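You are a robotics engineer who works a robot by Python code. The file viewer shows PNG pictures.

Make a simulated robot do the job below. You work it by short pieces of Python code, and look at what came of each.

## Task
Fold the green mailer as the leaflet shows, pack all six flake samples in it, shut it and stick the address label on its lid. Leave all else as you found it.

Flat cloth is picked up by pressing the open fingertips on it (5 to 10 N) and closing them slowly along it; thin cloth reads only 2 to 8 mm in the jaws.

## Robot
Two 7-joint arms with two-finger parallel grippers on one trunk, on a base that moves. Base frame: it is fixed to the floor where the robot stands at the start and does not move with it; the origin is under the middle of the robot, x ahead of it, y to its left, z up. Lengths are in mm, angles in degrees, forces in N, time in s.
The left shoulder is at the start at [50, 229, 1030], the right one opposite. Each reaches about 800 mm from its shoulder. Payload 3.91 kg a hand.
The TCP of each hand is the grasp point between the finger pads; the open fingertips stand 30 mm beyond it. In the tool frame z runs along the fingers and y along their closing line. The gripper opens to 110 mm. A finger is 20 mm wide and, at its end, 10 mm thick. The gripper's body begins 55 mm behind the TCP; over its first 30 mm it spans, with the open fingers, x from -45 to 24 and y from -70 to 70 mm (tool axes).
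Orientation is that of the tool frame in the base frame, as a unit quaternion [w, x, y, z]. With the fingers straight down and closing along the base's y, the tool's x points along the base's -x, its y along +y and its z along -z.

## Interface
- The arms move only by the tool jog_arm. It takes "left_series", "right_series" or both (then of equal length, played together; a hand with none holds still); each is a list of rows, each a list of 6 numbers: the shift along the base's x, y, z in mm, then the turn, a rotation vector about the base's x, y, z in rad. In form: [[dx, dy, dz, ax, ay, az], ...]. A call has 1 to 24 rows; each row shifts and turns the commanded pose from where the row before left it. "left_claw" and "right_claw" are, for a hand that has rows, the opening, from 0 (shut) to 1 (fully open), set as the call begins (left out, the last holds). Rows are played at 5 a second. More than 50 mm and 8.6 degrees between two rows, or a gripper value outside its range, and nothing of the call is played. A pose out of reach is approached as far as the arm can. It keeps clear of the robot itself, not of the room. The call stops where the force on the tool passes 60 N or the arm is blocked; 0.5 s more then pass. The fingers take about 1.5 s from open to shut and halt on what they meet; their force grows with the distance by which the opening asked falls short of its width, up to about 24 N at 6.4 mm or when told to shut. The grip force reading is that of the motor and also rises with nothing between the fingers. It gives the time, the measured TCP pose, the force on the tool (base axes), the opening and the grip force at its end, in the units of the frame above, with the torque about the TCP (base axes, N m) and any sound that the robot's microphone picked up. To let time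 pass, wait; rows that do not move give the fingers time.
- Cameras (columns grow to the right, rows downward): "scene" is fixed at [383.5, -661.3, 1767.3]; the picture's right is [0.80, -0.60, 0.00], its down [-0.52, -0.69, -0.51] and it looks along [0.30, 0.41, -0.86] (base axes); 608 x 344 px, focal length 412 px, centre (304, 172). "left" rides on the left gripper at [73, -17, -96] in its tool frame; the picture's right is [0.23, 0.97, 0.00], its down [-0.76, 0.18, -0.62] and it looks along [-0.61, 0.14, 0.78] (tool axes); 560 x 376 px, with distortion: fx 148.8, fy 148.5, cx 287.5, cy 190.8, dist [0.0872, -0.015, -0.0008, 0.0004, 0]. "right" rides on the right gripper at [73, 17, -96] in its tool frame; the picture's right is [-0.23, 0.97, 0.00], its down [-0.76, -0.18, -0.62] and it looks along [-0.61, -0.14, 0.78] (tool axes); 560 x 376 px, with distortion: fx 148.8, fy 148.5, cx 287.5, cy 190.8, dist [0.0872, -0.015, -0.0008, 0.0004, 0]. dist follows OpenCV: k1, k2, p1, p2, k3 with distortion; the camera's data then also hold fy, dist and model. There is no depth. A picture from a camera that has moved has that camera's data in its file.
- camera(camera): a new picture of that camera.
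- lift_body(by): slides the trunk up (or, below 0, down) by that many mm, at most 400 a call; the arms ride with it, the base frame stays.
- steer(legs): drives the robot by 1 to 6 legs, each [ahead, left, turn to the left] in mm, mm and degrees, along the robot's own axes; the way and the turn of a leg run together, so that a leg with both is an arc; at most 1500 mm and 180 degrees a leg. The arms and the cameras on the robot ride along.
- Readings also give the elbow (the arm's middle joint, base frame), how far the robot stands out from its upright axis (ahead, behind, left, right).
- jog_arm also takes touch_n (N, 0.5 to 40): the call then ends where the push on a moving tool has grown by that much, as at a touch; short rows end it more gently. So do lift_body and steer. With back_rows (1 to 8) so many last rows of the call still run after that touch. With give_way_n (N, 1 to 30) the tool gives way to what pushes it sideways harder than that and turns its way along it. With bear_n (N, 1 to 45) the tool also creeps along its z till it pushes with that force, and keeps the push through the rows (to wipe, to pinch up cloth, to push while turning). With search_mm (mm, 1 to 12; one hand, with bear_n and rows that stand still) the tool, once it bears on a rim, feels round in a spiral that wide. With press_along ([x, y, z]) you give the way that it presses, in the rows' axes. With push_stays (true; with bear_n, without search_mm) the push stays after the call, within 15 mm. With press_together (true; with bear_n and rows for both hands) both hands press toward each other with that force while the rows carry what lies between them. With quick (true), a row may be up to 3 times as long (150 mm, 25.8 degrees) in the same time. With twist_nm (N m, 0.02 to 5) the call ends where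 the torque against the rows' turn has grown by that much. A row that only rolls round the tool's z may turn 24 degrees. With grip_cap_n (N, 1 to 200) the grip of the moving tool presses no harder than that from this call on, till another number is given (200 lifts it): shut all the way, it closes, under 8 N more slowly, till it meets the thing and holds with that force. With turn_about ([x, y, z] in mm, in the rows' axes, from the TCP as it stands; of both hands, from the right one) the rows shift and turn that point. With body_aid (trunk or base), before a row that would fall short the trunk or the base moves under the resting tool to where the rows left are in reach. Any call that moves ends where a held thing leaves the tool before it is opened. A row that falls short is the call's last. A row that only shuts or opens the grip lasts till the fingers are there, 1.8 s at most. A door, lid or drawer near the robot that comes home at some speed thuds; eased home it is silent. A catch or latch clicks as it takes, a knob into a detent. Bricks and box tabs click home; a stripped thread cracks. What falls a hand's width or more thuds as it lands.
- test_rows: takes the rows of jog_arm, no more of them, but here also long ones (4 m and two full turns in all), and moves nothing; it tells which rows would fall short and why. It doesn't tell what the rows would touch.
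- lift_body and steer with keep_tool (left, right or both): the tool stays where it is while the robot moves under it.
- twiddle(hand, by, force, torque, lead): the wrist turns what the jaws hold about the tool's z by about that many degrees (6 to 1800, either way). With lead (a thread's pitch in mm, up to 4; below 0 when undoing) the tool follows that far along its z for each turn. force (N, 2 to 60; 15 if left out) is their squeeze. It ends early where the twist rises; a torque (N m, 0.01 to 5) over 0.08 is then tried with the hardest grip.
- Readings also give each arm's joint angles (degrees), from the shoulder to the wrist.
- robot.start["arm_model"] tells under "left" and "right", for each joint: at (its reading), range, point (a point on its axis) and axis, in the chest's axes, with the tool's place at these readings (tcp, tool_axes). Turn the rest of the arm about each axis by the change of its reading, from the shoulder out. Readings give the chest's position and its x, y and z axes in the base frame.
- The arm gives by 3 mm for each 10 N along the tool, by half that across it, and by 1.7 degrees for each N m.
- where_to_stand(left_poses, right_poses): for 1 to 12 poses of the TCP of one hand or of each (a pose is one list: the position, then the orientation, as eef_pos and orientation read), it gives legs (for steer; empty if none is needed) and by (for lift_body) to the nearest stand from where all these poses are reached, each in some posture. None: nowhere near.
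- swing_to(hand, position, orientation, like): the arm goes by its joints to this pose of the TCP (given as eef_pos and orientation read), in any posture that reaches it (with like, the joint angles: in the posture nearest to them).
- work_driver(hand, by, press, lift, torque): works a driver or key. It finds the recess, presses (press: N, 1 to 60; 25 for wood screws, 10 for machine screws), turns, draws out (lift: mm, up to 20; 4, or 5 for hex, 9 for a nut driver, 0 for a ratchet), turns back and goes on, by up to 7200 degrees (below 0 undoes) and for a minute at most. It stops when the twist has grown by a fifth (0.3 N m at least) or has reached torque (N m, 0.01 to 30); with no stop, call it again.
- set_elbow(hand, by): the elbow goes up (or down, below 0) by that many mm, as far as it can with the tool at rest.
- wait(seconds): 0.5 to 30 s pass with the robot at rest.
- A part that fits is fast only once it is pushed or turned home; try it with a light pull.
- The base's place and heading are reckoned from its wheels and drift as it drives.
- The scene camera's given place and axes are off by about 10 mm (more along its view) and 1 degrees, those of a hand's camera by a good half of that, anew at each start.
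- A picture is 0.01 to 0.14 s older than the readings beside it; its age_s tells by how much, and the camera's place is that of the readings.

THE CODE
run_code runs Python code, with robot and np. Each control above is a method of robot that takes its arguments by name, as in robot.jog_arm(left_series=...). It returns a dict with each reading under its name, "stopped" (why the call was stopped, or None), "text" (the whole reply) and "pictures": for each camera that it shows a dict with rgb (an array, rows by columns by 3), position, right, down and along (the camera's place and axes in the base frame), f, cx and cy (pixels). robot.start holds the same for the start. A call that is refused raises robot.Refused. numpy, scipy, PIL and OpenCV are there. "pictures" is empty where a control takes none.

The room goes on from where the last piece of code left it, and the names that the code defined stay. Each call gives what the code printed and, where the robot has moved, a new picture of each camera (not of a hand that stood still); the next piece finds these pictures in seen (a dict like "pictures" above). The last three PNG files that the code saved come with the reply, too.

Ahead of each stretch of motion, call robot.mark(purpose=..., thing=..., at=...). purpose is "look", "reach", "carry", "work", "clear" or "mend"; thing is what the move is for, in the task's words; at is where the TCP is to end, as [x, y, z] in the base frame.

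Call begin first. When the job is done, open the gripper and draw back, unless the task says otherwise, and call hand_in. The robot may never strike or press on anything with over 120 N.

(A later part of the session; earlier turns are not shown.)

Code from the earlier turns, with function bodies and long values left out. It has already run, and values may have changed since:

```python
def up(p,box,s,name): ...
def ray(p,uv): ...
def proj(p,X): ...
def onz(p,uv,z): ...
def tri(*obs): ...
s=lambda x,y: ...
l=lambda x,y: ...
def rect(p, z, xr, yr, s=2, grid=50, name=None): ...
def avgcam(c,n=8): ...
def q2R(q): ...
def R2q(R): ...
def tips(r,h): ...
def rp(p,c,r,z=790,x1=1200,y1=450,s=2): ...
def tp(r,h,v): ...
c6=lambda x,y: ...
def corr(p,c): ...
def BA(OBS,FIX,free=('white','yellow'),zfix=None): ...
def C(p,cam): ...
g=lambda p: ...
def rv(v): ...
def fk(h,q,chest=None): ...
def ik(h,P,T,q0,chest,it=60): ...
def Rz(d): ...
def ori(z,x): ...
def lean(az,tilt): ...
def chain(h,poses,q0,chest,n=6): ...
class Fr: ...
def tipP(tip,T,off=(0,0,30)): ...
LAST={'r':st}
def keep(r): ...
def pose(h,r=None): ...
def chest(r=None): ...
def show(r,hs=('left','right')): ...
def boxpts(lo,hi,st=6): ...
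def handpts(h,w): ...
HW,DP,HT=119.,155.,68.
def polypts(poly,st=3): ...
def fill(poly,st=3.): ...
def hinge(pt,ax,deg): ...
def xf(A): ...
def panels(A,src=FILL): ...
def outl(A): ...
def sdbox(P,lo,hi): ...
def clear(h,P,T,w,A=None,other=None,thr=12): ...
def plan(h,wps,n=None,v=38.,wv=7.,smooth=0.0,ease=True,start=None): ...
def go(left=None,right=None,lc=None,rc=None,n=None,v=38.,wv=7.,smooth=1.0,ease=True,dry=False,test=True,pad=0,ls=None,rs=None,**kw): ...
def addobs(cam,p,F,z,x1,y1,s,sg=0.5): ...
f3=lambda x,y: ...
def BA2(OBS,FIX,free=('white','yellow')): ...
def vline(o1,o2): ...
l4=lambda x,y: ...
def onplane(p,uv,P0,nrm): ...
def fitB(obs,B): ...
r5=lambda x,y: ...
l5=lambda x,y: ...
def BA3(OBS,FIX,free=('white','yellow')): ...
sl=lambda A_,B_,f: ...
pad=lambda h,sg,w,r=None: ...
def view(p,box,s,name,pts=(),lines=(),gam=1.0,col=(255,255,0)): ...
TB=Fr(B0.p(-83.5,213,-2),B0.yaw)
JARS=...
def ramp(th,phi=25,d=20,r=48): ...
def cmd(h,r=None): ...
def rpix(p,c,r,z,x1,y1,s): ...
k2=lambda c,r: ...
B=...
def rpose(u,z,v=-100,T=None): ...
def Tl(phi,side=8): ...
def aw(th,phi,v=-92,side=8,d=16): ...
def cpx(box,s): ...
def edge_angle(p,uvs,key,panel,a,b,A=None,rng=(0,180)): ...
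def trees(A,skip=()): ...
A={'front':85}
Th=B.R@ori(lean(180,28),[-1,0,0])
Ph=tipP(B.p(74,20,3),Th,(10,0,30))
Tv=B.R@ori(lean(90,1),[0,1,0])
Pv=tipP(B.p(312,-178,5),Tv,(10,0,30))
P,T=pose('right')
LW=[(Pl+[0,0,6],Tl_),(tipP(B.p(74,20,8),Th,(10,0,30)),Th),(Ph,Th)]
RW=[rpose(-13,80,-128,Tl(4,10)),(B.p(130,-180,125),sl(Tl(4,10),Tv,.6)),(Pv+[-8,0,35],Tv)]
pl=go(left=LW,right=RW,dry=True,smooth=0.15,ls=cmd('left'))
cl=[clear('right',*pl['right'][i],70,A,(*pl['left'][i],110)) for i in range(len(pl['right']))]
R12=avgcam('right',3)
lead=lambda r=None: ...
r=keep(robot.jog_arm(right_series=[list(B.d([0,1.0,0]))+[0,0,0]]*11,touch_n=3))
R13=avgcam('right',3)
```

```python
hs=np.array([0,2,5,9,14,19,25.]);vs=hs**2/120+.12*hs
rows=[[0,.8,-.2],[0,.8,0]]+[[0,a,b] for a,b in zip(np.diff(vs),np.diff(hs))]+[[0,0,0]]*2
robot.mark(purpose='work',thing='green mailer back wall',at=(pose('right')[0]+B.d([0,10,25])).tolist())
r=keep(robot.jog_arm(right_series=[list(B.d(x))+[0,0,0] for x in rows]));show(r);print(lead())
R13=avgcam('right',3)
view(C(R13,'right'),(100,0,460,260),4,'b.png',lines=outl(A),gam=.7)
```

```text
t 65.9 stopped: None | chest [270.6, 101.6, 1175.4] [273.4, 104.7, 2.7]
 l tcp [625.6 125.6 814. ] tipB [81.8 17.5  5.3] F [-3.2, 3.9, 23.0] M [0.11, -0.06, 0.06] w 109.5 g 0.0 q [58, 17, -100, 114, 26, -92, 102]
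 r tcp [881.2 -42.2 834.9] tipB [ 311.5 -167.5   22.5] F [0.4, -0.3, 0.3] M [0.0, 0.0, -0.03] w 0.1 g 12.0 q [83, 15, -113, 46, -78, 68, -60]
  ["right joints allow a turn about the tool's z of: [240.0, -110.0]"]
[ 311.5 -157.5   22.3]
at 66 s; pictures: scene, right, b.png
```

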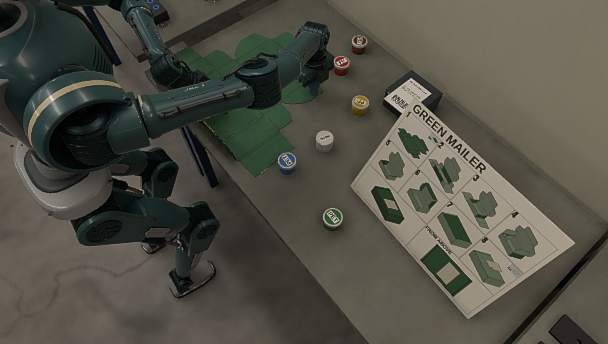

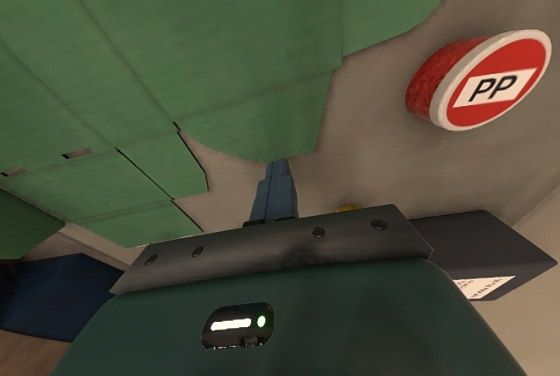

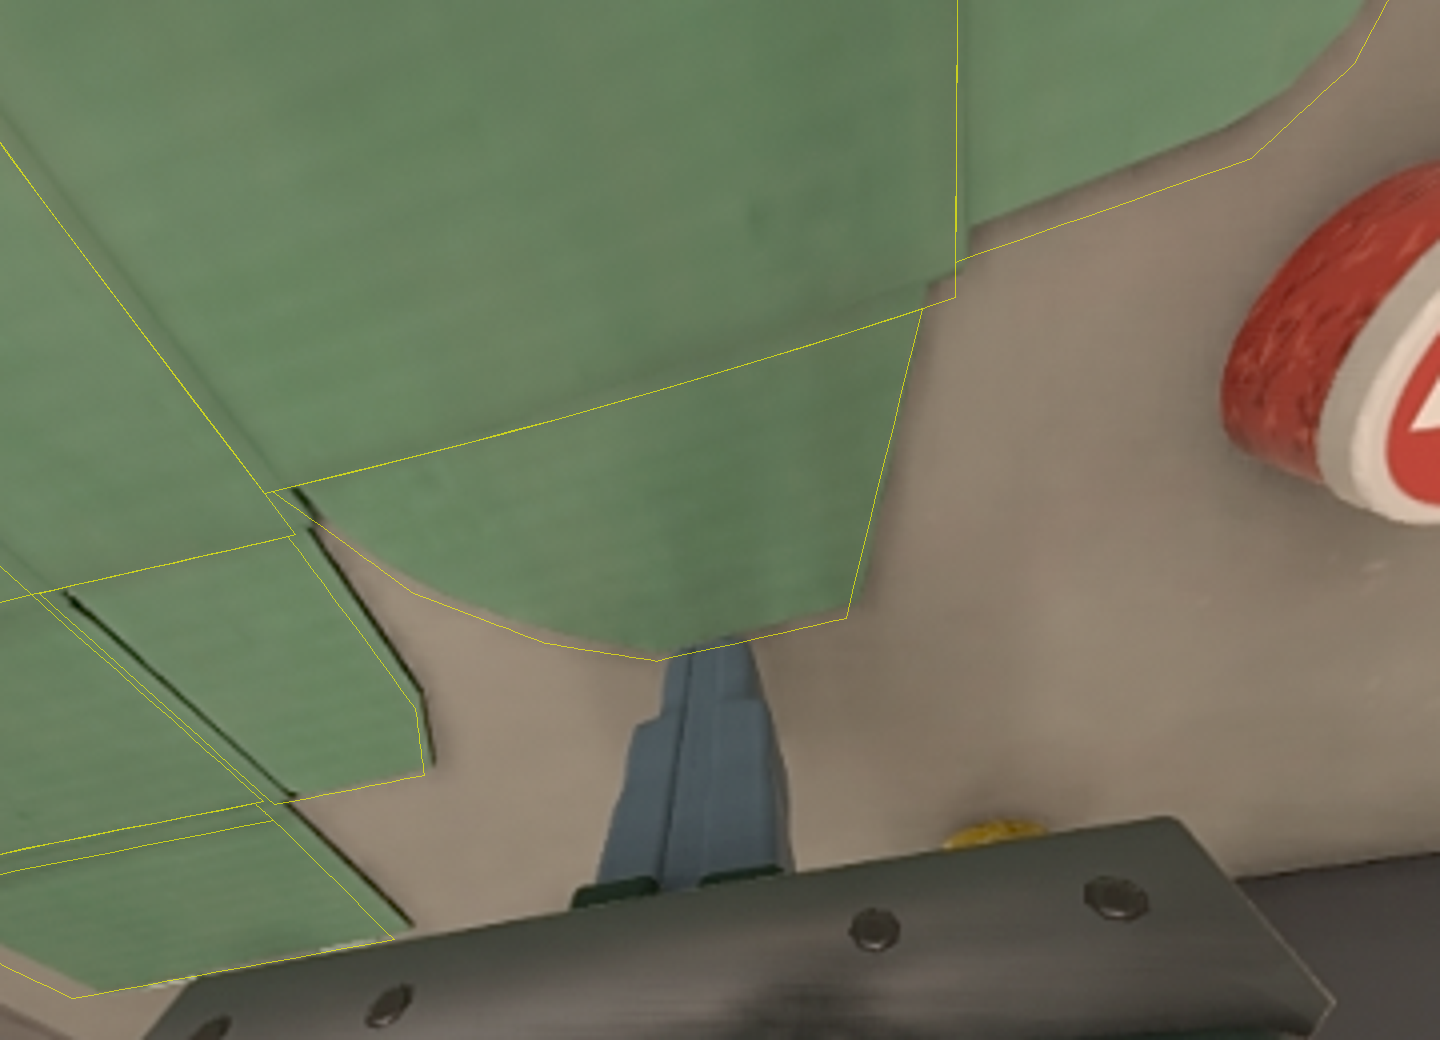

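```python
R13=avgcam('right',8);S13=avgcam('scene',8);L13=avgcam('left',6)
view(C(R13,'right'),(220,110,340,200),10,'a.png',gam=.7)
view(C(S13,'scene'),(260,30,370,130),10,'b.png',lines=outl(A),gam=.7)
view(C(L13,'left'),(60,140,260,260),6,'c.png',lines=outl(A),gam=.7)
```

```text
at 66 s; pictures: a.png, b.png, c.png
```

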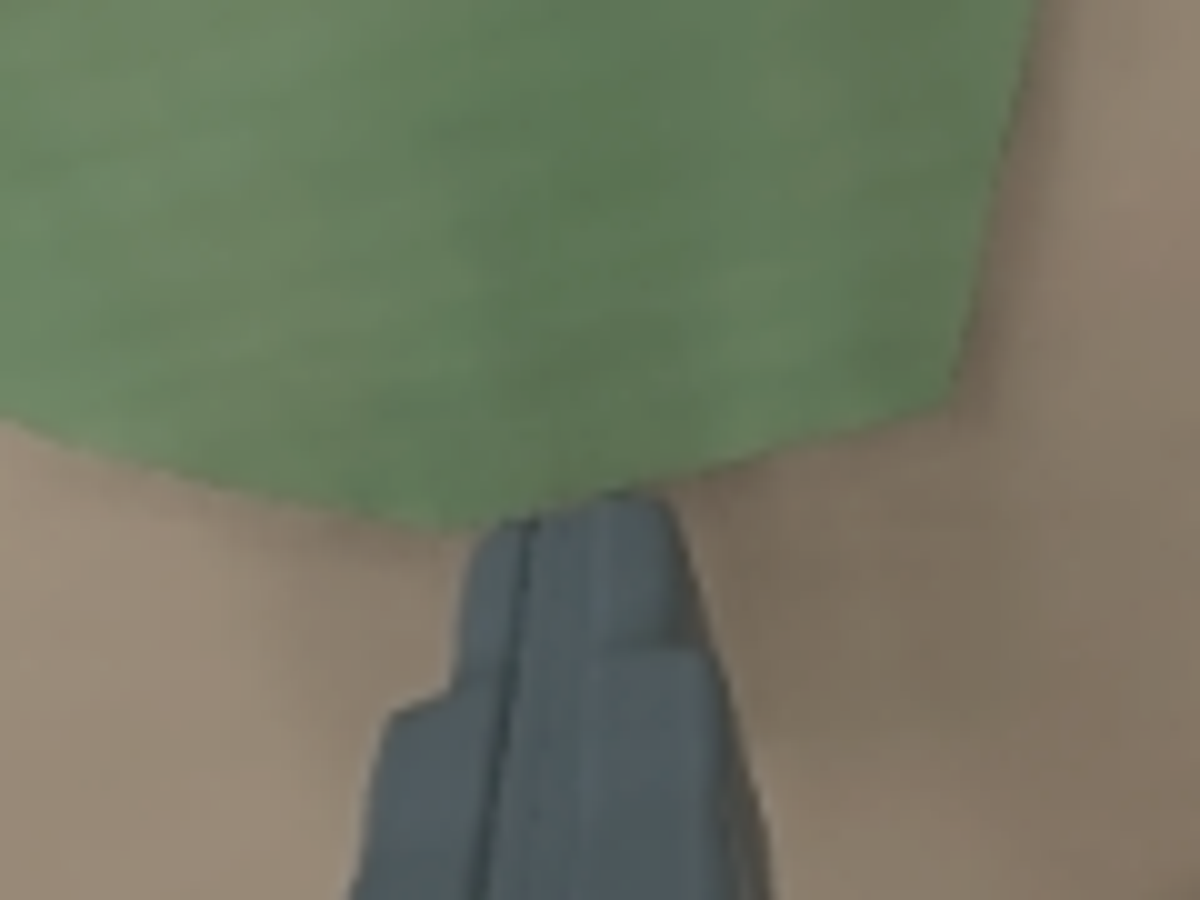

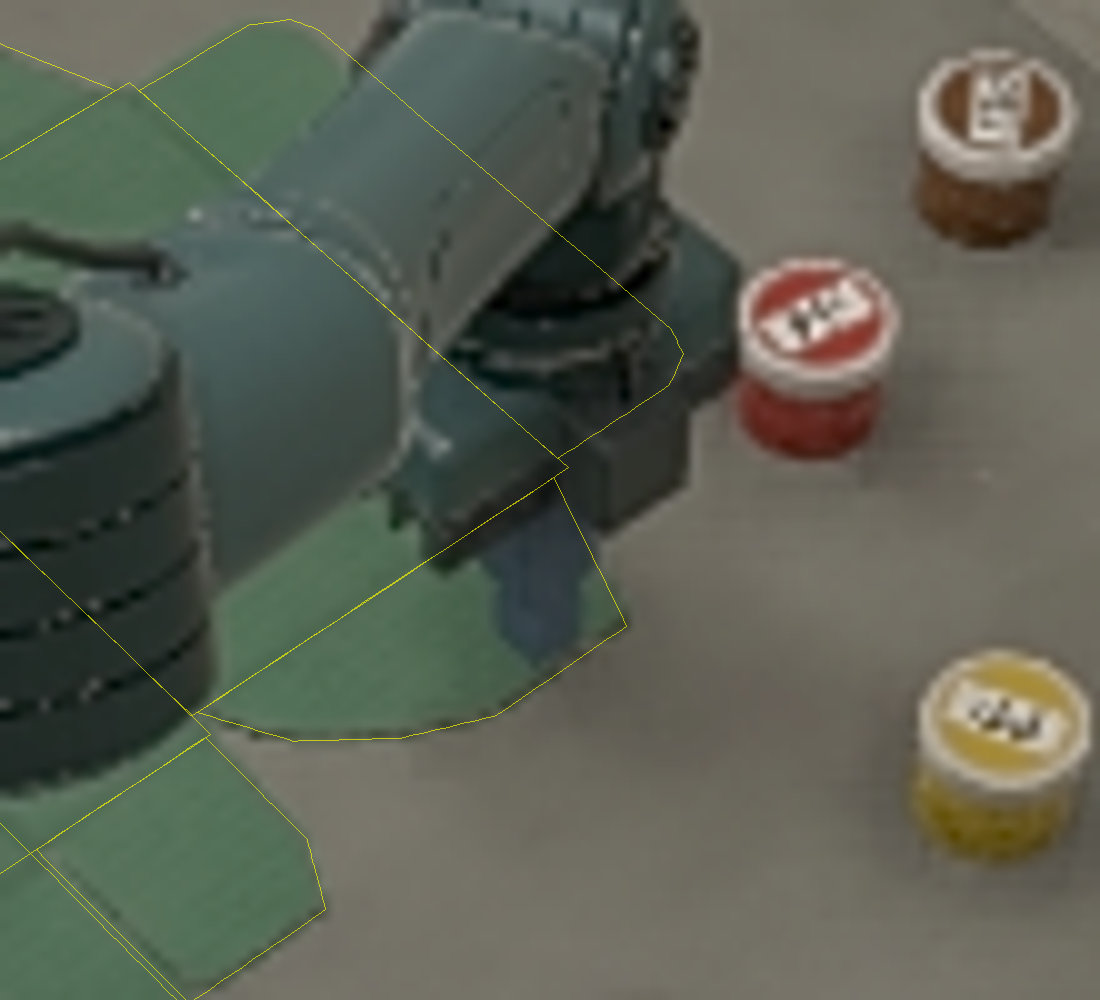

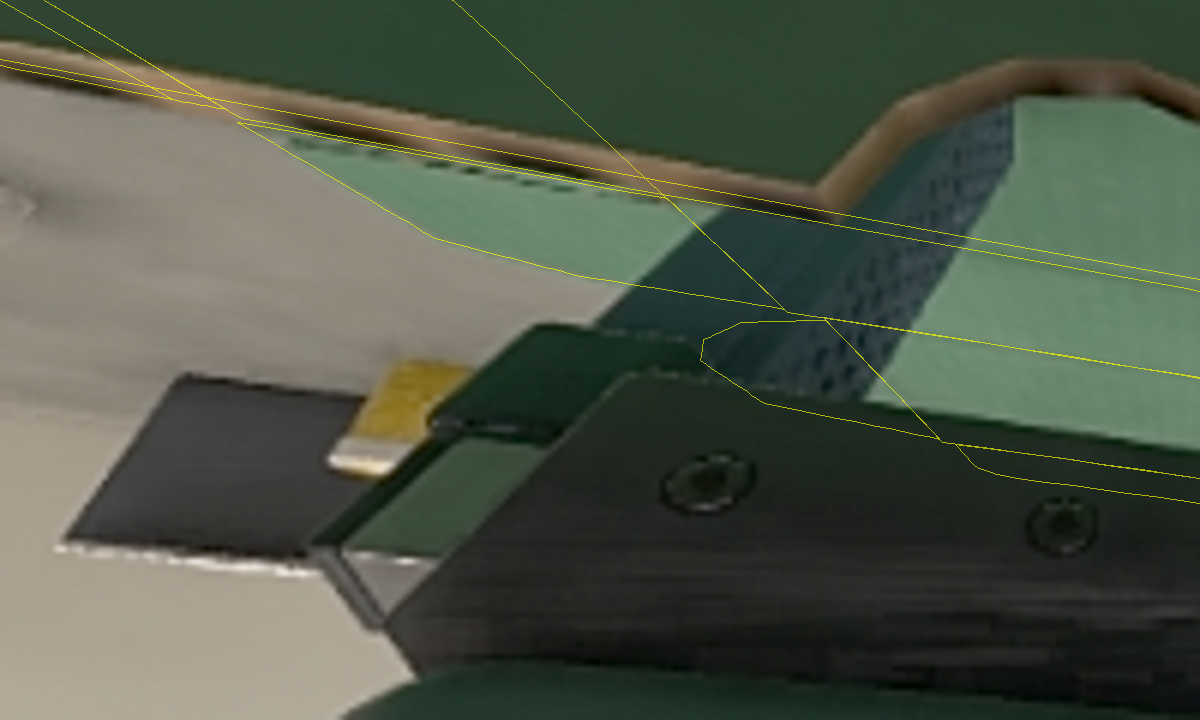

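```python
A={'front':85}
def backpose(th,rc,gam,roll,beta,v=-98):
    "right fingers on the lid's outer face; gam>0: hand on the outer side"
    t=np.radians(th);tl=np.radians(th+beta);ro=np.radians(roll);g_=np.radians(gam)
    el=np.array([np.cos(tl),0,np.sin(tl)]);nl=np.array([-np.sin(tl),0,np.cos(tl)]);nr=np.array([-np.sin(ro),0,np.cos(ro)])
    K=np.array([DP-1+68*np.cos(t),v,68*np.sin(t)])+(rc-68)*el+nl*(-1.6+12*min(0,np.tan(g_)))
    d=np.array([0,np.cos(g_),0])+np.sin(g_)*nl
    T=B.R@ori(d,nr);return tipP(B.p(K),T,(10,0,30)),T
SCH=[(7,160,-32,5,4),(16,160,-28,20,10),(28,160,-18,42,17),(42,155,-5,62,24),(56,135,5,75,22),(70,108,15,82,15),(85,86,22,88,8),(100,80,26,90,6),(115,80,30,90,0),(131,80,32,90,-15)]
BP=[backpose(*x) for x in SCH]
Phold=tipP(B.p(78,42,0),Th,(10,0,30))
for x,bp in zip(SCH,BP):
    print(x,clear('right',*bp,0,{'front':85,'back':x[0],'lid':x[4],'dustR':max(0,-x[2]-5)},(Phold,Th,110),thr=14))
Tin=B.R@ori(lean(-90,57),[0,1,0]);Pin0=tipP(B.p(313,-188,18),Tin,(10,0,30));Pin1=tipP(B.p(313,-98,18),Tin,(10,0,30))
print(clear('right',Pin0,Tin,0,A,thr=20),clear('right',Pin1,Tin,0,None,thr=20))
chain('right',[('in0',Pin0,Tin),('in1',Pin1,Tin)]+[(str(x[0]),*bp) for x,bp in zip(SCH,BP)],LAST['r']['right_joint angles'],chest(),n=3);
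Tg=B.R@ori(lean(180,5),[0,1,0]);Pg=tipP(B.p(-3,38,30),Tg)
Pl,Tl_=pose('left')
LW=[(Pl+[0,0,14],Tl_),(tipP(B.p(70,25,55),sl(Tl_,Tg,.25)),sl(Tl_,Tg,.25)),(tipP(B.p(30,35,85),sl(Tl_,Tg,.7)),sl(Tl_,Tg,.7)),(tipP(B.p(-8,38,82),Tg),Tg),(tipP(B.p(-6,38,55),Tg),Tg)]
RW=[(tipP(B.p(313,-185,35),sl(Tv,Tin,.3),(10,0,30)),sl(Tv,Tin,.3)),(Pin0,Tin)]
pl=go(left=LW,right=RW,dry=True,smooth=0.3,ls=cmd('left'))
for i in range(len(pl['right'])): print(i,clear('left',*pl['left'][i],max(36,110-15*i),A),clear('right',*pl['right'][i],0,A))
```

```text
(7, 160, -32, 5, 4) {'fing:table': 1, 'fing:lid': 1, 'fing:dustR': 0, 'body:table': 14, 'body:dustR': 11}
(16, 160, -28, 20, 10) {'fing:lid': 0, 'fing:dustR': 0, 'body:dustR': 12}
(28, 160, -18, 42, 17) {'fing:lid': 1, 'fing:dustR': 0, 'body:dustR': 13}
(42, 155, -5, 62, 24) {'fing:lid': 1, 'fing:dustR': 0}
(56, 135, 5, 75, 22) {'fing:lid': 0, 'fing:dustR': 1, 'wrist:white': 14}
(70, 108, 15, 82, 15) {'fing:lid': 0, 'fing:dustR': 3, 'body:beR': 10, 'wrist:white': -4}
(85, 86, 22, 88, 8) {'fing:back': 8, 'fing:lid': 1, 'fing:beR': 10, 'fing:dustR': 4, 'wrist:white': -8}
(100, 80, 26, 90, 6) {'fing:back': 2, 'fing:lid': 1, 'fing:beR': 8, 'fing:dustR': 3, 'wrist:white': 4}
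(115, 80, 30, 90, 0) {'fing:back': 1, 'fing:lid': 1, 'fing:beR': 7, 'fing:dustR': 3, 'body:beR': 10}
(131, 80, 32, 90, -15) {'fing:back': 1, 'fing:lid': 1, 'fing:beR': 7, 'fing:dustR': 3, 'body:beR': 4, 'wrist:white': 12}
{'fing:table': 3, 'body:white': 12, 'body:yellow': -4} {'fing:table': 3}
  in0            [  64.   15.  -73.    2.  -46.   88. -118.] err 25 1 worst 26 elbow [ 612. -173. 1049.] wrist [ 874. -247.  923.]
  in1            [  64.    7.  -71.    3.  -49.   82. -114.] err 8 0 worst 19 elbow [ 614. -131. 1046.] wrist [ 883. -162.  915.]
  7              [  58.   18.  -68.   26.  -50.   69. -109.] err 0 0 worst 2 elbow [ 595. -192. 1024.] wrist [ 870. -166.  905.]
  16             [  51.   29.  -60.   48.  -51.   59. -116.] err 0 0 worst 0 elbow [ 564. -247. 1008.] wrist [ 842. -175.  919.]
  28             [  42.   30.  -44.   56.  -51.   63. -138.] err 0 0 worst 0 elbow [ 535. -257.  981.] wrist [ 821. -190.  916.]
  42             [  36.   25.  -28.   57.  -55.   79. -157.] err 0 0 worst 0 elbow [ 519. -239.  955.] wrist [ 814. -198.  909.]
  56             [  35.   20.  -20.   54.  -62.   93. -171.] err 0 0 worst 0 elbow [ 520. -217.  946.] wrist [ 816. -196.  897.]
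  70             [  33.    6.    8.   54.  -90.  115. -172.] err 17 3 worst 25 elbow [ 517. -150.  927.] wrist [ 814. -187.  896.]
  85             [  29.    9.   -0.   61.  -84.  115. -172.] err 36 6 worst 54 elbow [ 502. -166.  919.] wrist [ 803. -176.  906.]
  100            [  28.   12.   -5.   66.  -85.  115. -172.] err 32 5 worst 52 elbow [ 497. -178.  918.] wrist [ 797. -169.  917.]
  115            [  28.   14.   -9.   68.  -86.  115. -172.] err 21 4 worst 42 elbow [ 494. -187.  918.] wrist [ 793. -162.  921.]
  131            [  26.   15.  -11.   70.  -86.  115. -172.] err 20 3 worst 31 elbow [ 485. -192.  914.] wrist [ 783. -158.  915.]
16 rows; right hand would fall short: row 13, 14, 15 (row 13: joint 4 at its end (1 is at the shoulder); short by 5.0 mm and 4.0 degrees; the last pose is in reach with the trunk moved by -100.0 mm; with body_aid the robot looks for a place from which the rows are in reach) {'left': (np.float64(17.0), np.float64(6.7)), 'right': (np.float64(8.0), np.float64(3.9))}
0 {'fing:table': -4, 'fing:base': 0} {}
1 {'fing:table': 12, 'fing:base': 10} {}
2 {} {}
3 {} {}
4 {} {}
5 {} {}
6 {} {}
7 {} {}
8 {} {}
9 {} {}
10 {} {}
11 {'fing:front': 12} {}
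12 {} {'fing:table': 11}
13 {} {'fing:table': 9}
14 {} {'fing:table': 6, 'body:yellow': 7}
15 {} {'fing:table': 4, 'body:yellow': 0}
16 {} {'fing:table': 3, 'body:yellow': -4}
at 66 s; pictures: scene
```

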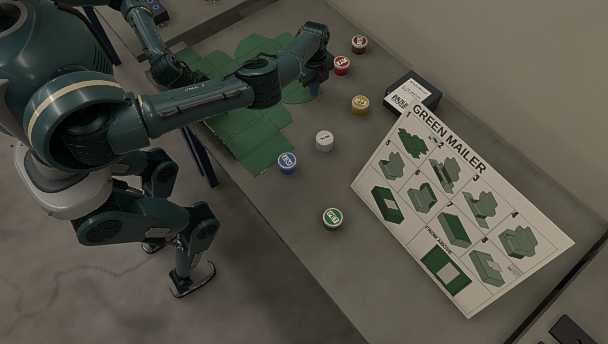

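```python
import itertools,time
def wori(psi,e,rho):
    p_,e_=np.radians([psi,e]);d=np.array([-np.sin(p_)*np.cos(e_),np.cos(p_)*np.cos(e_),-np.sin(e_)])
    return B.R@rv(d*np.radians(-rho))@ori(d,[0,0,1])
def bpose(th,rc,beta,psi,e,rho,v=-98):
    t=np.radians(th);tl=np.radians(th+beta)
    el=np.array([np.cos(tl),0,np.sin(tl)]);nl=np.array([-np.sin(tl),0,np.cos(tl)])
    T=wori(psi,e,rho);n=B.d(nl);c=T[:,2]@n
    K=B.p(np.array([DP-1+68*np.cos(t),v,68*np.sin(t)])+(rc-68)*el)
    cs=np.array([[a,b,30.] for a in(-10,10) for b in(-10,10)]+[[a,b,18.] for a in(-10,10) for b in(-10,10)])
    P=K-T@np.array([0,0,30.]);h=((P+cs@T.T-K)@n).max()
    return P+n*(-1.6-h),T,c
HR=handpts('right',0);HRn=np.vstack([HR[k] for k in('body','cam','wrist')])[::3]
def envd(X):
    q=TB.inv(X);d=min(sdbox(q,[0,-1200,-26],[650,0,0]).min(),sdbox(q,[0,10,32],[650,1000,58]).min())
    for j in JARS.values():
        dd=np.stack([np.linalg.norm(X[:,:2]-j,axis=1)-24,X[:,2]-822],1);d=min(d,(np.linalg.norm(np.maximum(dd,0),axis=1)+np.minimum(dd.max(1),0)).min())
    return d
ST=[(7,150,4),(18,150,11),(30,150,18),(42,148,23),(56,135,21),(70,112,16),(85,92,10),(100,84,7),(115,82,0),(131,82,-15)]
t0=time.time();CAND=[]
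for th,rc,be in ST:
    tr0=trees({'front':85,'back':th,'lid':be});tr1=trees({'front':85,'back':th,'lid':be,'dustR':20});L_=[]
    for psi,e,rho in itertools.product(range(-24,33,8),range(8,50,7),range(-60,61,15)):
        P,T,c=bpose(th,rc,be,psi,e,rho)
        if c<-.62 or (th>=56 and c<0) or (th>=85 and c<.12): continue
        X=P+HRn@T.T;d=envd(X)
        if d<12: continue
        d=min(d,(tr1 if c<-.2 else tr0).query(X,distance_upper_bound=30)[0].min())
        if d>=7: L_.append((psi,e,rho,min(d,20)))
    CAND.append(np.array(L_));print(th,len(L_),round(time.time()-t0))
cost=None;bk=[]
for i,Cn in enumerate(CAND):
    own=((20-Cn[:,3])/4)**2*.6+(np.maximum(Cn[:,0]-5,0)/8)**2+(np.maximum(Cn[:,2]-15,0)/20)**2+(np.maximum(20-Cn[:,1],0)/8)**2+((i<2)*np.maximum(Cn[:,0]+12,0)/6)**2+((i==0)*Cn[:,2]/8)**2
    if cost is None: cost=own
    else:
        D=(((Cn[:,None,:3]-CAND[i-1][None,:,:3])/[8,7,12])**2).sum(2)+cost[None];bk.append(D.argmin(1));cost=D.min(1)+own
j=int(cost.argmin());path=[j]
for b in bk[::-1]: j=b[j];path.append(j)
SOL=[CAND[i][j] for i,j in enumerate(path[::-1])];print(np.c_[np.array(ST),np.array(SOL)])
```

```text
7 14 1
18 50 2
30 179 4
42 193 6
56 109 7
70 125 7
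85 146 8
100 176 9
115 177 9
131 171 10
[[  7.  150.    4.  -16.   36.    0.    8.6]
 [ 18.  150.   11.  -16.   22.   15.    7.4]
 [ 30.  150.   18.   -8.   15.   15.    9.3]
 [ 42.  148.   23.    0.    8.   15.   11.9]
 [ 56.  135.   21.    8.    8.   15.   13.8]
 [ 70.  112.   16.    8.   15.   15.   12.1]
 [ 85.   92.   10.    8.   15.   15.   15.6]
 [100.   84.    7.    8.   15.   30.   17.6]
 [115.   82.    0.    8.   22.   30.   17.4]
 [131.   82.  -15.    8.   22.   30.   17.6]]
at 66 s; pictures: none, as the robot has not moved
```

```python
ORI=[(-16,36,0),(-14,26,8),(-8,17,14),(0,11,16),(7,10,18),(9,14,20),(10,17,24),(10,19,28),(9,23,30),(8,26,30)]
BP=[bpose(*a,*o)[:2] for a,o in zip(ST,ORI)]
for x,bp in zip(ST,BP): print(x,clear('right',*bp,0,{'front':85,'back':x[0],'lid':x[2],'dustR':20 if x[0]<40 else 0},(Phold,Th,110),thr=14))
Tin=wori(-16,36,0);Pin0=tipP(B.p(292,-186,20),Tin,(10,0,30));Pin1=tipP(B.p(308,-100,20),Tin,(10,0,30))
print(clear('right',Pin0,Tin,0,A,thr=20),clear('right',Pin1,Tin,0,None,thr=20))
RW=[(tipP(B.p(300,-180,35),sl(Tv,Tin,.3),(10,0,30)),sl(Tv,Tin,.3)),(Pin0,Tin)]
rows=np.vstack([plan('right',RW,n=6)[0],plan('right',[(Pin1,Tin)],n=2,start=RW[-1])[0],plan('right',BP,n=16,start=(Pin1,Tin))[0]])
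print(robot.test_rows(right_series=rows.tolist())['text'])
chain('right',[('in0',Pin0,Tin),('in1',Pin1,Tin)]+[(str(x[0]),*bp) for x,bp in zip(ST,BP)],LAST['r']['right_joint angles'],chest(),n=3);
pl=go(left=LW,right=RW,dry=True,smooth=0.3,ls=cmd('left'))
print([clear('right',*pl['right'][i],0,A) for i in range(len(pl['right']))])
```

```text
(7, 150, 4) {'fing:table': 0, 'fing:lid': 1, 'fing:dustR': 0, 'body:dustR': 8}
(18, 150, 11) {'fing:lid': 0, 'fing:dustR': 0, 'body:dustR': 7}
(30, 150, 18) {'fing:lid': 1, 'fing:dustR': 1, 'body:dustR': 6}
(42, 148, 23) {'fing:lid': 1, 'fing:dustR': 1, 'body:dustR': 8}
(56, 135, 21) {'fing:lid': 1, 'fing:dustR': 1, 'body:dustR': 11}
(70, 112, 16) {'fing:lid': 1, 'fing:dustR': 1, 'body:dustR': 10}
(85, 92, 10) {'fing:lid': 1, 'fing:dustR': 0, 'body:dustR': 12}
(100, 84, 7) {'fing:back': 8, 'fing:lid': 1, 'fing:dustR': 1}
(115, 82, 0) {'fing:back': 6, 'fing:lid': 1, 'fing:beR': 13, 'fing:dustR': 3, 'body:dustR': 14}
(131, 82, -15) {'fing:back': 6, 'fing:lid': 1, 'fing:beR': 13, 'fing:dustR': 3, 'body:dustR': 10}
{'fing:table': 6, 'body:white': -4} {'fing:table': 6}
every row is in reach
  in0            [ 55.  39. -74.  52. -47.  56. -93.] err 0 0 worst 0 elbow [ 551. -296. 1037.] wrist [ 824. -242.  924.]
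  in1            [ 56.  31. -74.  53. -54.  50. -84.] err 0 0 worst 0 elbow [ 571. -256. 1027.] wrist [ 835. -155.  924.]
  7              [ 55.  30. -71.  53. -57.  50. -84.] err 0 0 worst 0 elbow [ 569. -250. 1020.] wrist [ 833. -148.  917.]
  18             [ 50.  31. -62.  55. -52.  55. -98.] err 0 0 worst 0 elbow [ 556. -260. 1009.] wrist [ 830. -169.  923.]
  30             [  48.   31.  -54.   55.  -48.   65. -109.] err 0 0 worst 0 elbow [ 550. -262. 1002.] wrist [ 831. -185.  929.]
  42             [  47.   32.  -51.   55.  -45.   75. -114.] err 0 0 worst 0 elbow [ 548. -263. 1001.] wrist [ 833. -193.  935.]
  56             [  47.   33.  -52.   58.  -44.   81. -116.] err 0 0 worst 0 elbow [ 544. -269. 1001.] wrist [ 828. -192.  939.]
  70             [  45.   37.  -53.   66.  -47.   78. -117.] err 0 0 worst 0 elbow [ 530. -288. 1001.] wrist [ 808. -189.  942.]
  85             [  42.   39.  -53.   72.  -50.   76. -119.] err 0 0 worst 0 elbow [ 516. -301.  997.] wrist [ 788. -187.  940.]
  100            [  38.   42.  -51.   79.  -52.   73. -121.] err 0 0 worst 0 elbow [ 499. -314.  994.] wrist [ 766. -186.  940.]
  115            [  35.   46.  -50.   86.  -57.   69. -119.] err 0 0 worst 0 elbow [ 483. -328.  996.] wrist [ 741. -183.  948.]
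  131            [  32.   48.  -50.   92.  -61.   66. -116.] err 0 0 worst 0 elbow [ 469. -338.  997.] wrist [ 721. -180.  948.]
16 rows; every row is in reach {'left': (np.float64(17.0), np.float64(6.7)), 'right': (np.float64(8.0), np.float64(3.8))}
[{}, {}, {}, {}, {}, {}, {}, {}, {}, {}, {}, {}, {}, {'fing:table': 11}, {'fing:table': 9, 'body:white': 6}, {'fing:table': 7, 'body:white': 0}, {'fing:table': 6, 'body:white': -4}]
at 66 s; pictures: scene
```

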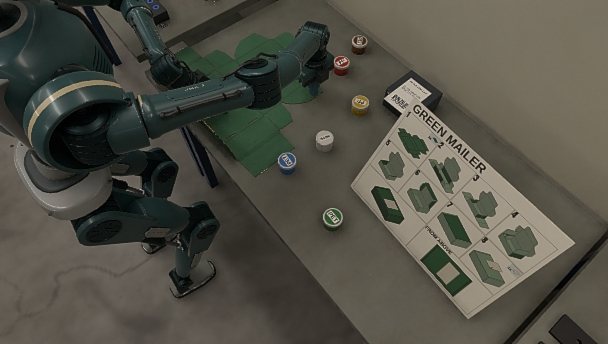

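```python
def inp(u,v,z,psi,e): T=wori(psi,e,0);return tipP(B.p(u,v,z),T,(10,0,30)),T
IN=[inp(308,-180,18,-8,52),inp(308,-156,19,-11,43),inp(308,-130,20,-14,38),inp(308,-100,20,-16,36)]
print([clear('right',*w,0,None,thr=20) for w in IN])
RW=[inp(309,-178,26,-3,78),IN[0]]
robot.mark(purpose='reach',thing='green mailer front wall',at=Pg.tolist())
r=go(left=LW,right=RW,smooth=0.3,ls=cmd('left'),lc=40)
L14=avgcam('left',3)
view(C(L14,'left'),(100,0,460,260),4,'a.png',lines=outl(A),pts=tips(r,'left'),gam=.7)
```

```text
[{'fing:table': 8}, {'fing:table': 6}, {'fing:table': 6}, {'fing:table': 6}]
t 70.1 stopped: None | chest [271.6, 100.5, 1176.0] [273.4, 104.7, 2.7]
 l tcp [547.7 142.4 863.5] tipB [-6.6 39.9 51.2] F [0.1, -0.2, 0.8] M [0.0, 0.03, 0.02] w 39.8 g 0.1 q [78, 18, -106, 124, 65, -83, 21]
 r tcp [877.5 -81.3 817.2] tipB [ 307.5 -187.3   11.1] F [0.2, 0.6, -0.1] M [0.0, 0.06, -0.01] w 0.1 g 11.7 q [69, 31, -90, 43, -54, 62, -88]
  ["left joints allow a turn about the tool's z of: [200.0, -170.0]", "right joints allow a turn about the tool's z of: [280.0, -80.0]"]
at 70 s; pictures: scene, right, left, a.png
```

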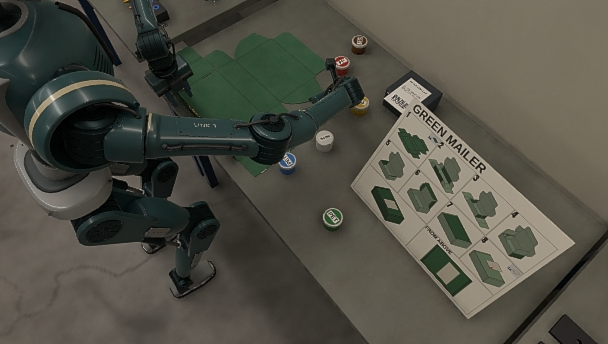

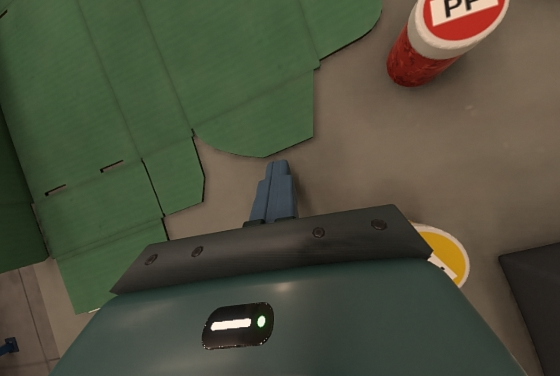

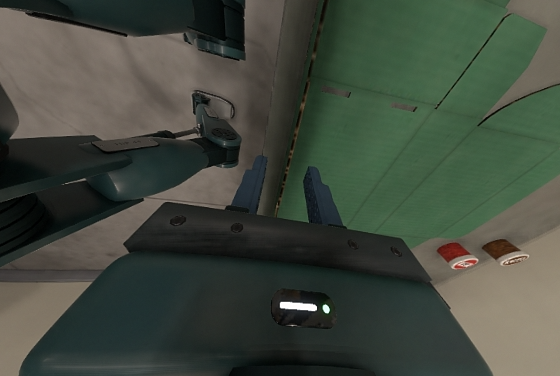

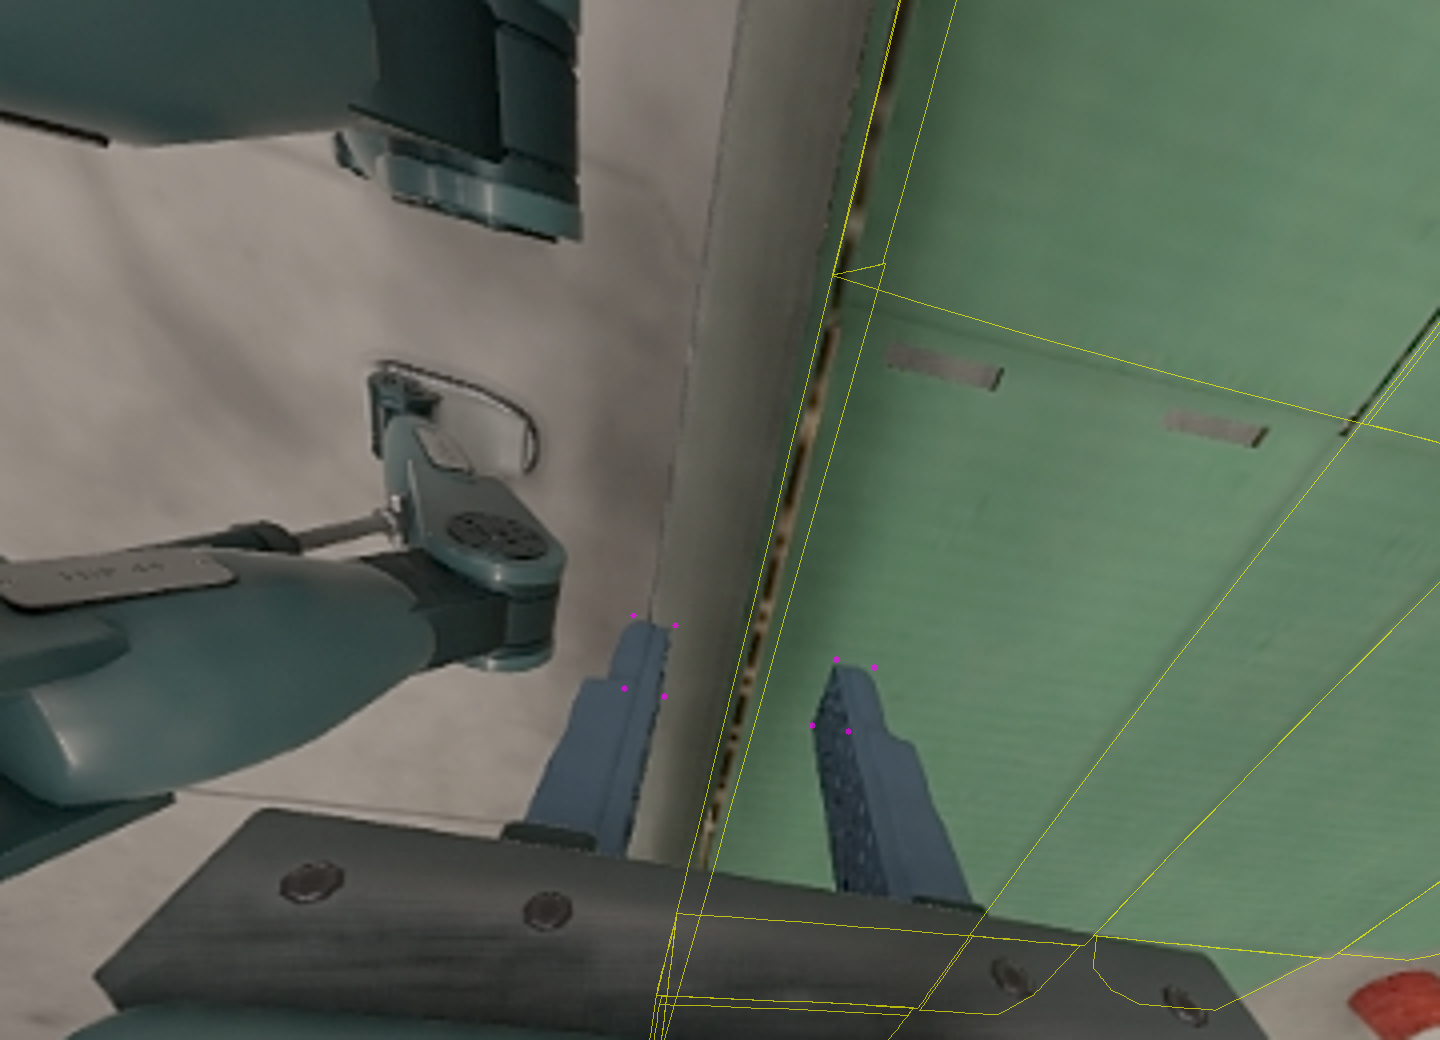

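```python
Pg=tipP(B.p(-4.5,39,31),Tg)
robot.mark(purpose='reach',thing='green mailer front wall',at=Pg.tolist())
r=go(left=[(Pg,Tg)],n=2,lc=0,pad=3,ease=False)
def about(PT,pt,ax,deg):
    R=rv(np.array(ax)*np.radians(deg));return pt+R@(PT[0]-pt),R@PT[1]
G0=(Pg,Tg);TW=[about(G0,B.p(0,119,-1),B.d([1,0,0]),-a) for a in(4,8,12)]
TW=[(p_+[0,0,1.5],t_) for p_,t_ in TW]
robot.mark(purpose='work',thing='green mailer',at=TW[-1][0].tolist())
r=go(left=TW,n=5,ls=G0,smooth=0)
R14=avgcam('right',3);S14=avgcam('scene',3)
class Fr3(Fr):
    def __init__(s,o,R): s.o=np.array(o,float);s.R=R;s.yaw=0
Bk=B;Rt=rv(Bk.d([np.radians(-12),0,0]));B=Fr3(Bk.p(0,119,-1)+Rt@(Bk.o-Bk.p(0,119,-1)),Rt@Bk.R)
view(C(R14,'right'),(0,0,460,300),3,'a.png',lines=outl(A),gam=.7)
view(C(S14,'scene'),(130,0,400,190),5,'b.png',lines=outl(A),gam=.7)
B=Bk
```

```text
t 71.2 stopped: None | chest [271.6, 100.5, 1176.0] [273.4, 104.7, 2.7]
 l tcp [551.1 142.9 844.5] tipB [-3.2 39.5 32.2] F [0.3, 0.8, 3.0] M [-0.02, -0.05, 0.04] w 2.8 g 23.8 q [76, 19, -108, 123, 61, -80, 20]
  ["left joints allow a turn about the tool's z of: [220.0, -180.0]"]
t 72.6 stopped: None | chest [271.7, 100.4, 1176.0] [273.4, 104.7, 2.7]
 l tcp [548.7 157.4 862.1] tipB [-4.6 48.4 50.4] F [0.7, -0.9, 0.9] M [0.28, -0.08, -0.08] w 2.9 g 24.2 q [76, 31, -106, 131, 57, -71, 17]
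  ["left joints allow a turn about the tool's z of: [230.0, -200.0]"]
at 73 s; pictures: scene, left, a.png, b.png
```

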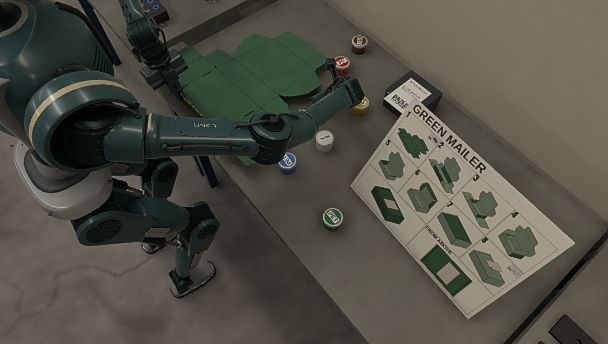

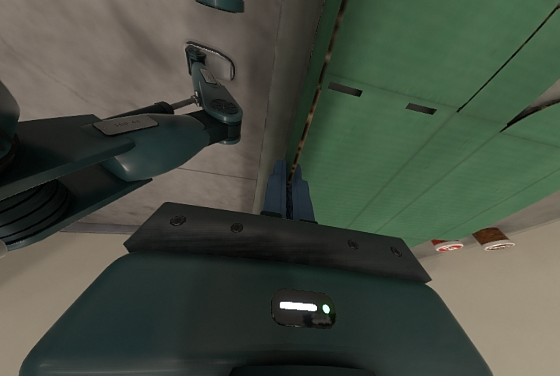

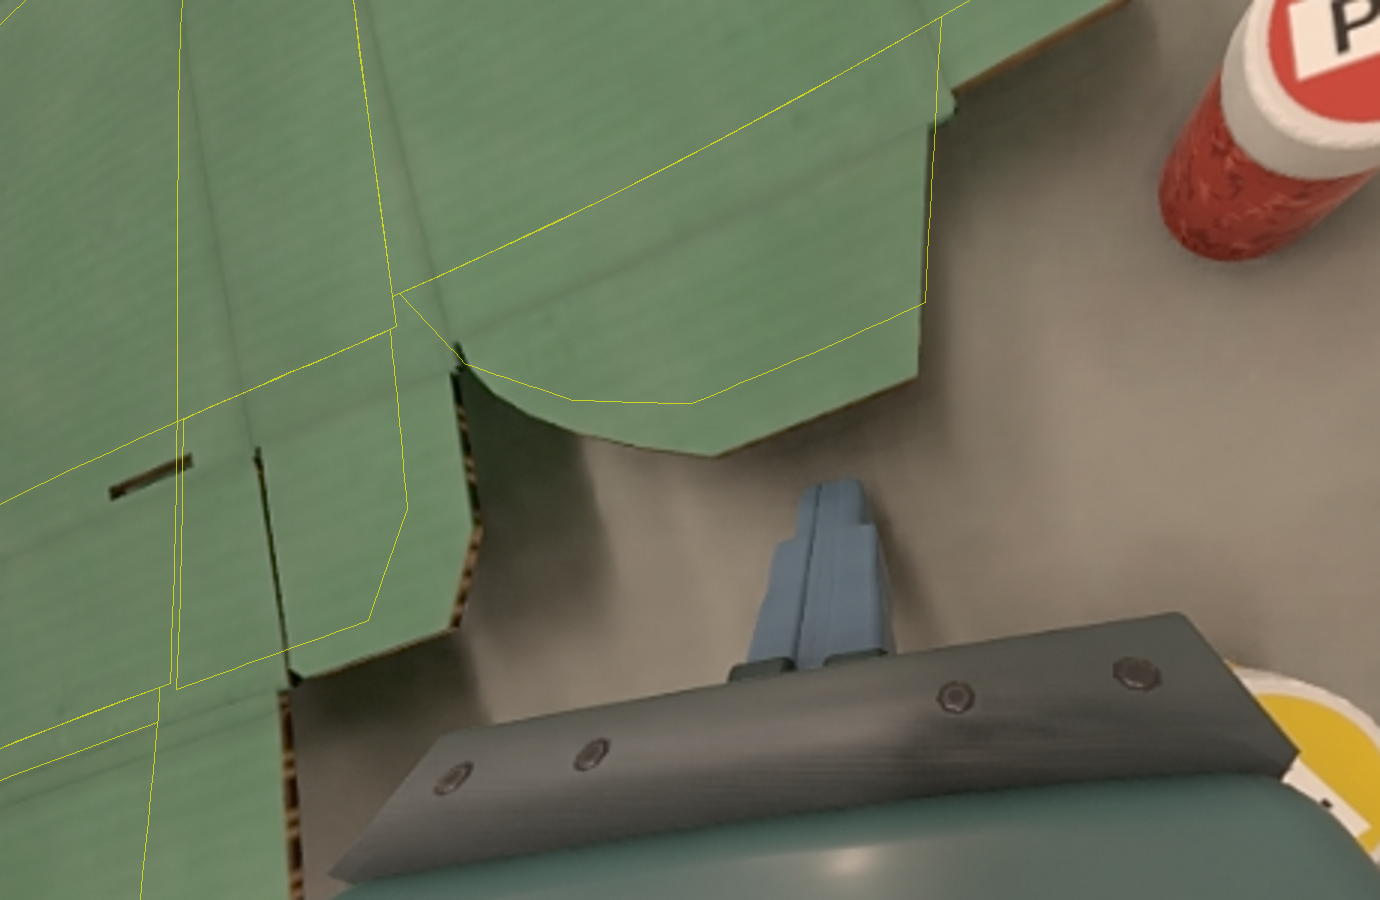

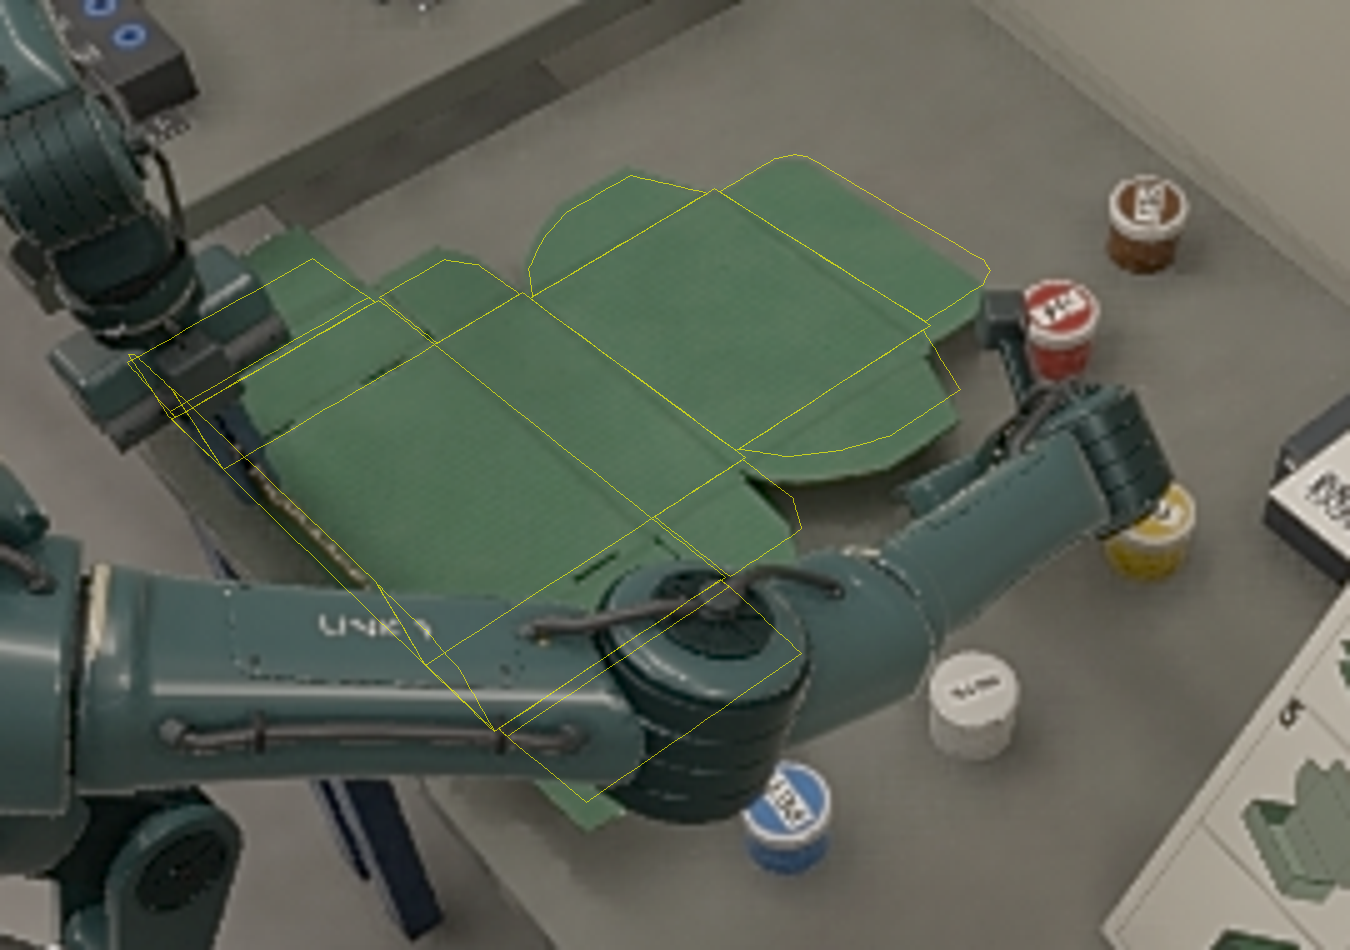

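```python
k=cpx((130,0),5)
for a,b in[((715,457),(887,468)),((917,376),(958,421)),((457,343),(745,473))]:
    X,e=tri((C(R14,'right'),f3(*a)),(C(S14,'scene'),k(*b)));print(B.inv(X),e)
print(lead())
```

```text
[ 285.4 -167.2   40. ] [0.1, 0.1]
[ 341.3 -166.7   38.5] [0.2, 0.2]
[ 223.3 -111.2   34.2] [1.0, 1.0]
[ 308.5 -179.6   17.2]
at 73 s; pictures: none, as the robot has not moved
```

```python
G2=about(TW[-1],B.p(0,191,-1),B.d([1,0,0]),-4.5)
robot.mark(purpose='reach',thing='green mailer lid',at=IN[-1][0].tolist())
r=go(left=[G2,G2],right=IN[1:],n=6,ls=TW[-1],rs=IN[0],smooth=0.1)
R15=avgcam('right',2);view(C(R15,'right'),(0,0,560,300),3,'a.png',gam=.7)
robot.mark(purpose='work',thing='green mailer',at=Pg.tolist())
G3=about((Pg+[0,0,3],Tg),B.p(0,39,40),B.d([1,0,0]),-2)
r=go(left=[TW[1],G3],n=5,ls=G2,smooth=0.2)
L15=avgcam('left',3);S15=avgcam('scene',3)
view(C(L15,'left'),(200,0,560,260),4,'b.png',lines=outl(A),gam=.7)
view(C(S15,'scene'),(130,0,400,190),5,'c.png',lines=outl(A),gam=.7)
```

```text
t 74.3 stopped: None | chest [271.6, 100.5, 1176.0] [273.4, 104.7, 2.7]
 l tcp [548.3 162.7 870.1] tipB [-4.7 51.2 59. ] F [-0.2, 0.1, 0.5] M [0.17, 0.02, 0.09] w 2.8 g 23.3 q [75, 36, -105, 134, 56, -67, 15]
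 r tcp [867.7  -3.4 811.2] tipB [ 307.  -103.8   11.3] F [0.5, 0.1, -0.9] M [0.0, -0.01, 0.02] w 0.1 g 11.6 q [60, 31, -82, 52, -46, 48, -88]
  ["left joints allow a turn about the tool's z of: [230.0, -210.0]", "right joints allow a turn about the tool's z of: [290.0, -90.0]"]
t 75.5 stopped: None | chest [270.8, 100.1, 1178.3] [273.4, 104.7, 2.7]
 l tcp [550.8 143.8 848.7] tipB [-3.4 39.2 36.4] F [-0.1, 2.0, 0.8] M [-0.36, -0.13, 0.42] w 2.8 g 23.8 q [76, 21, -108, 124, 60, -79, 20]
  ["left joints allow a turn about the tool's z of: [220.0, -180.0]"]
at 76 s; pictures: scene, right, left, a.png, b.png, c.png
```

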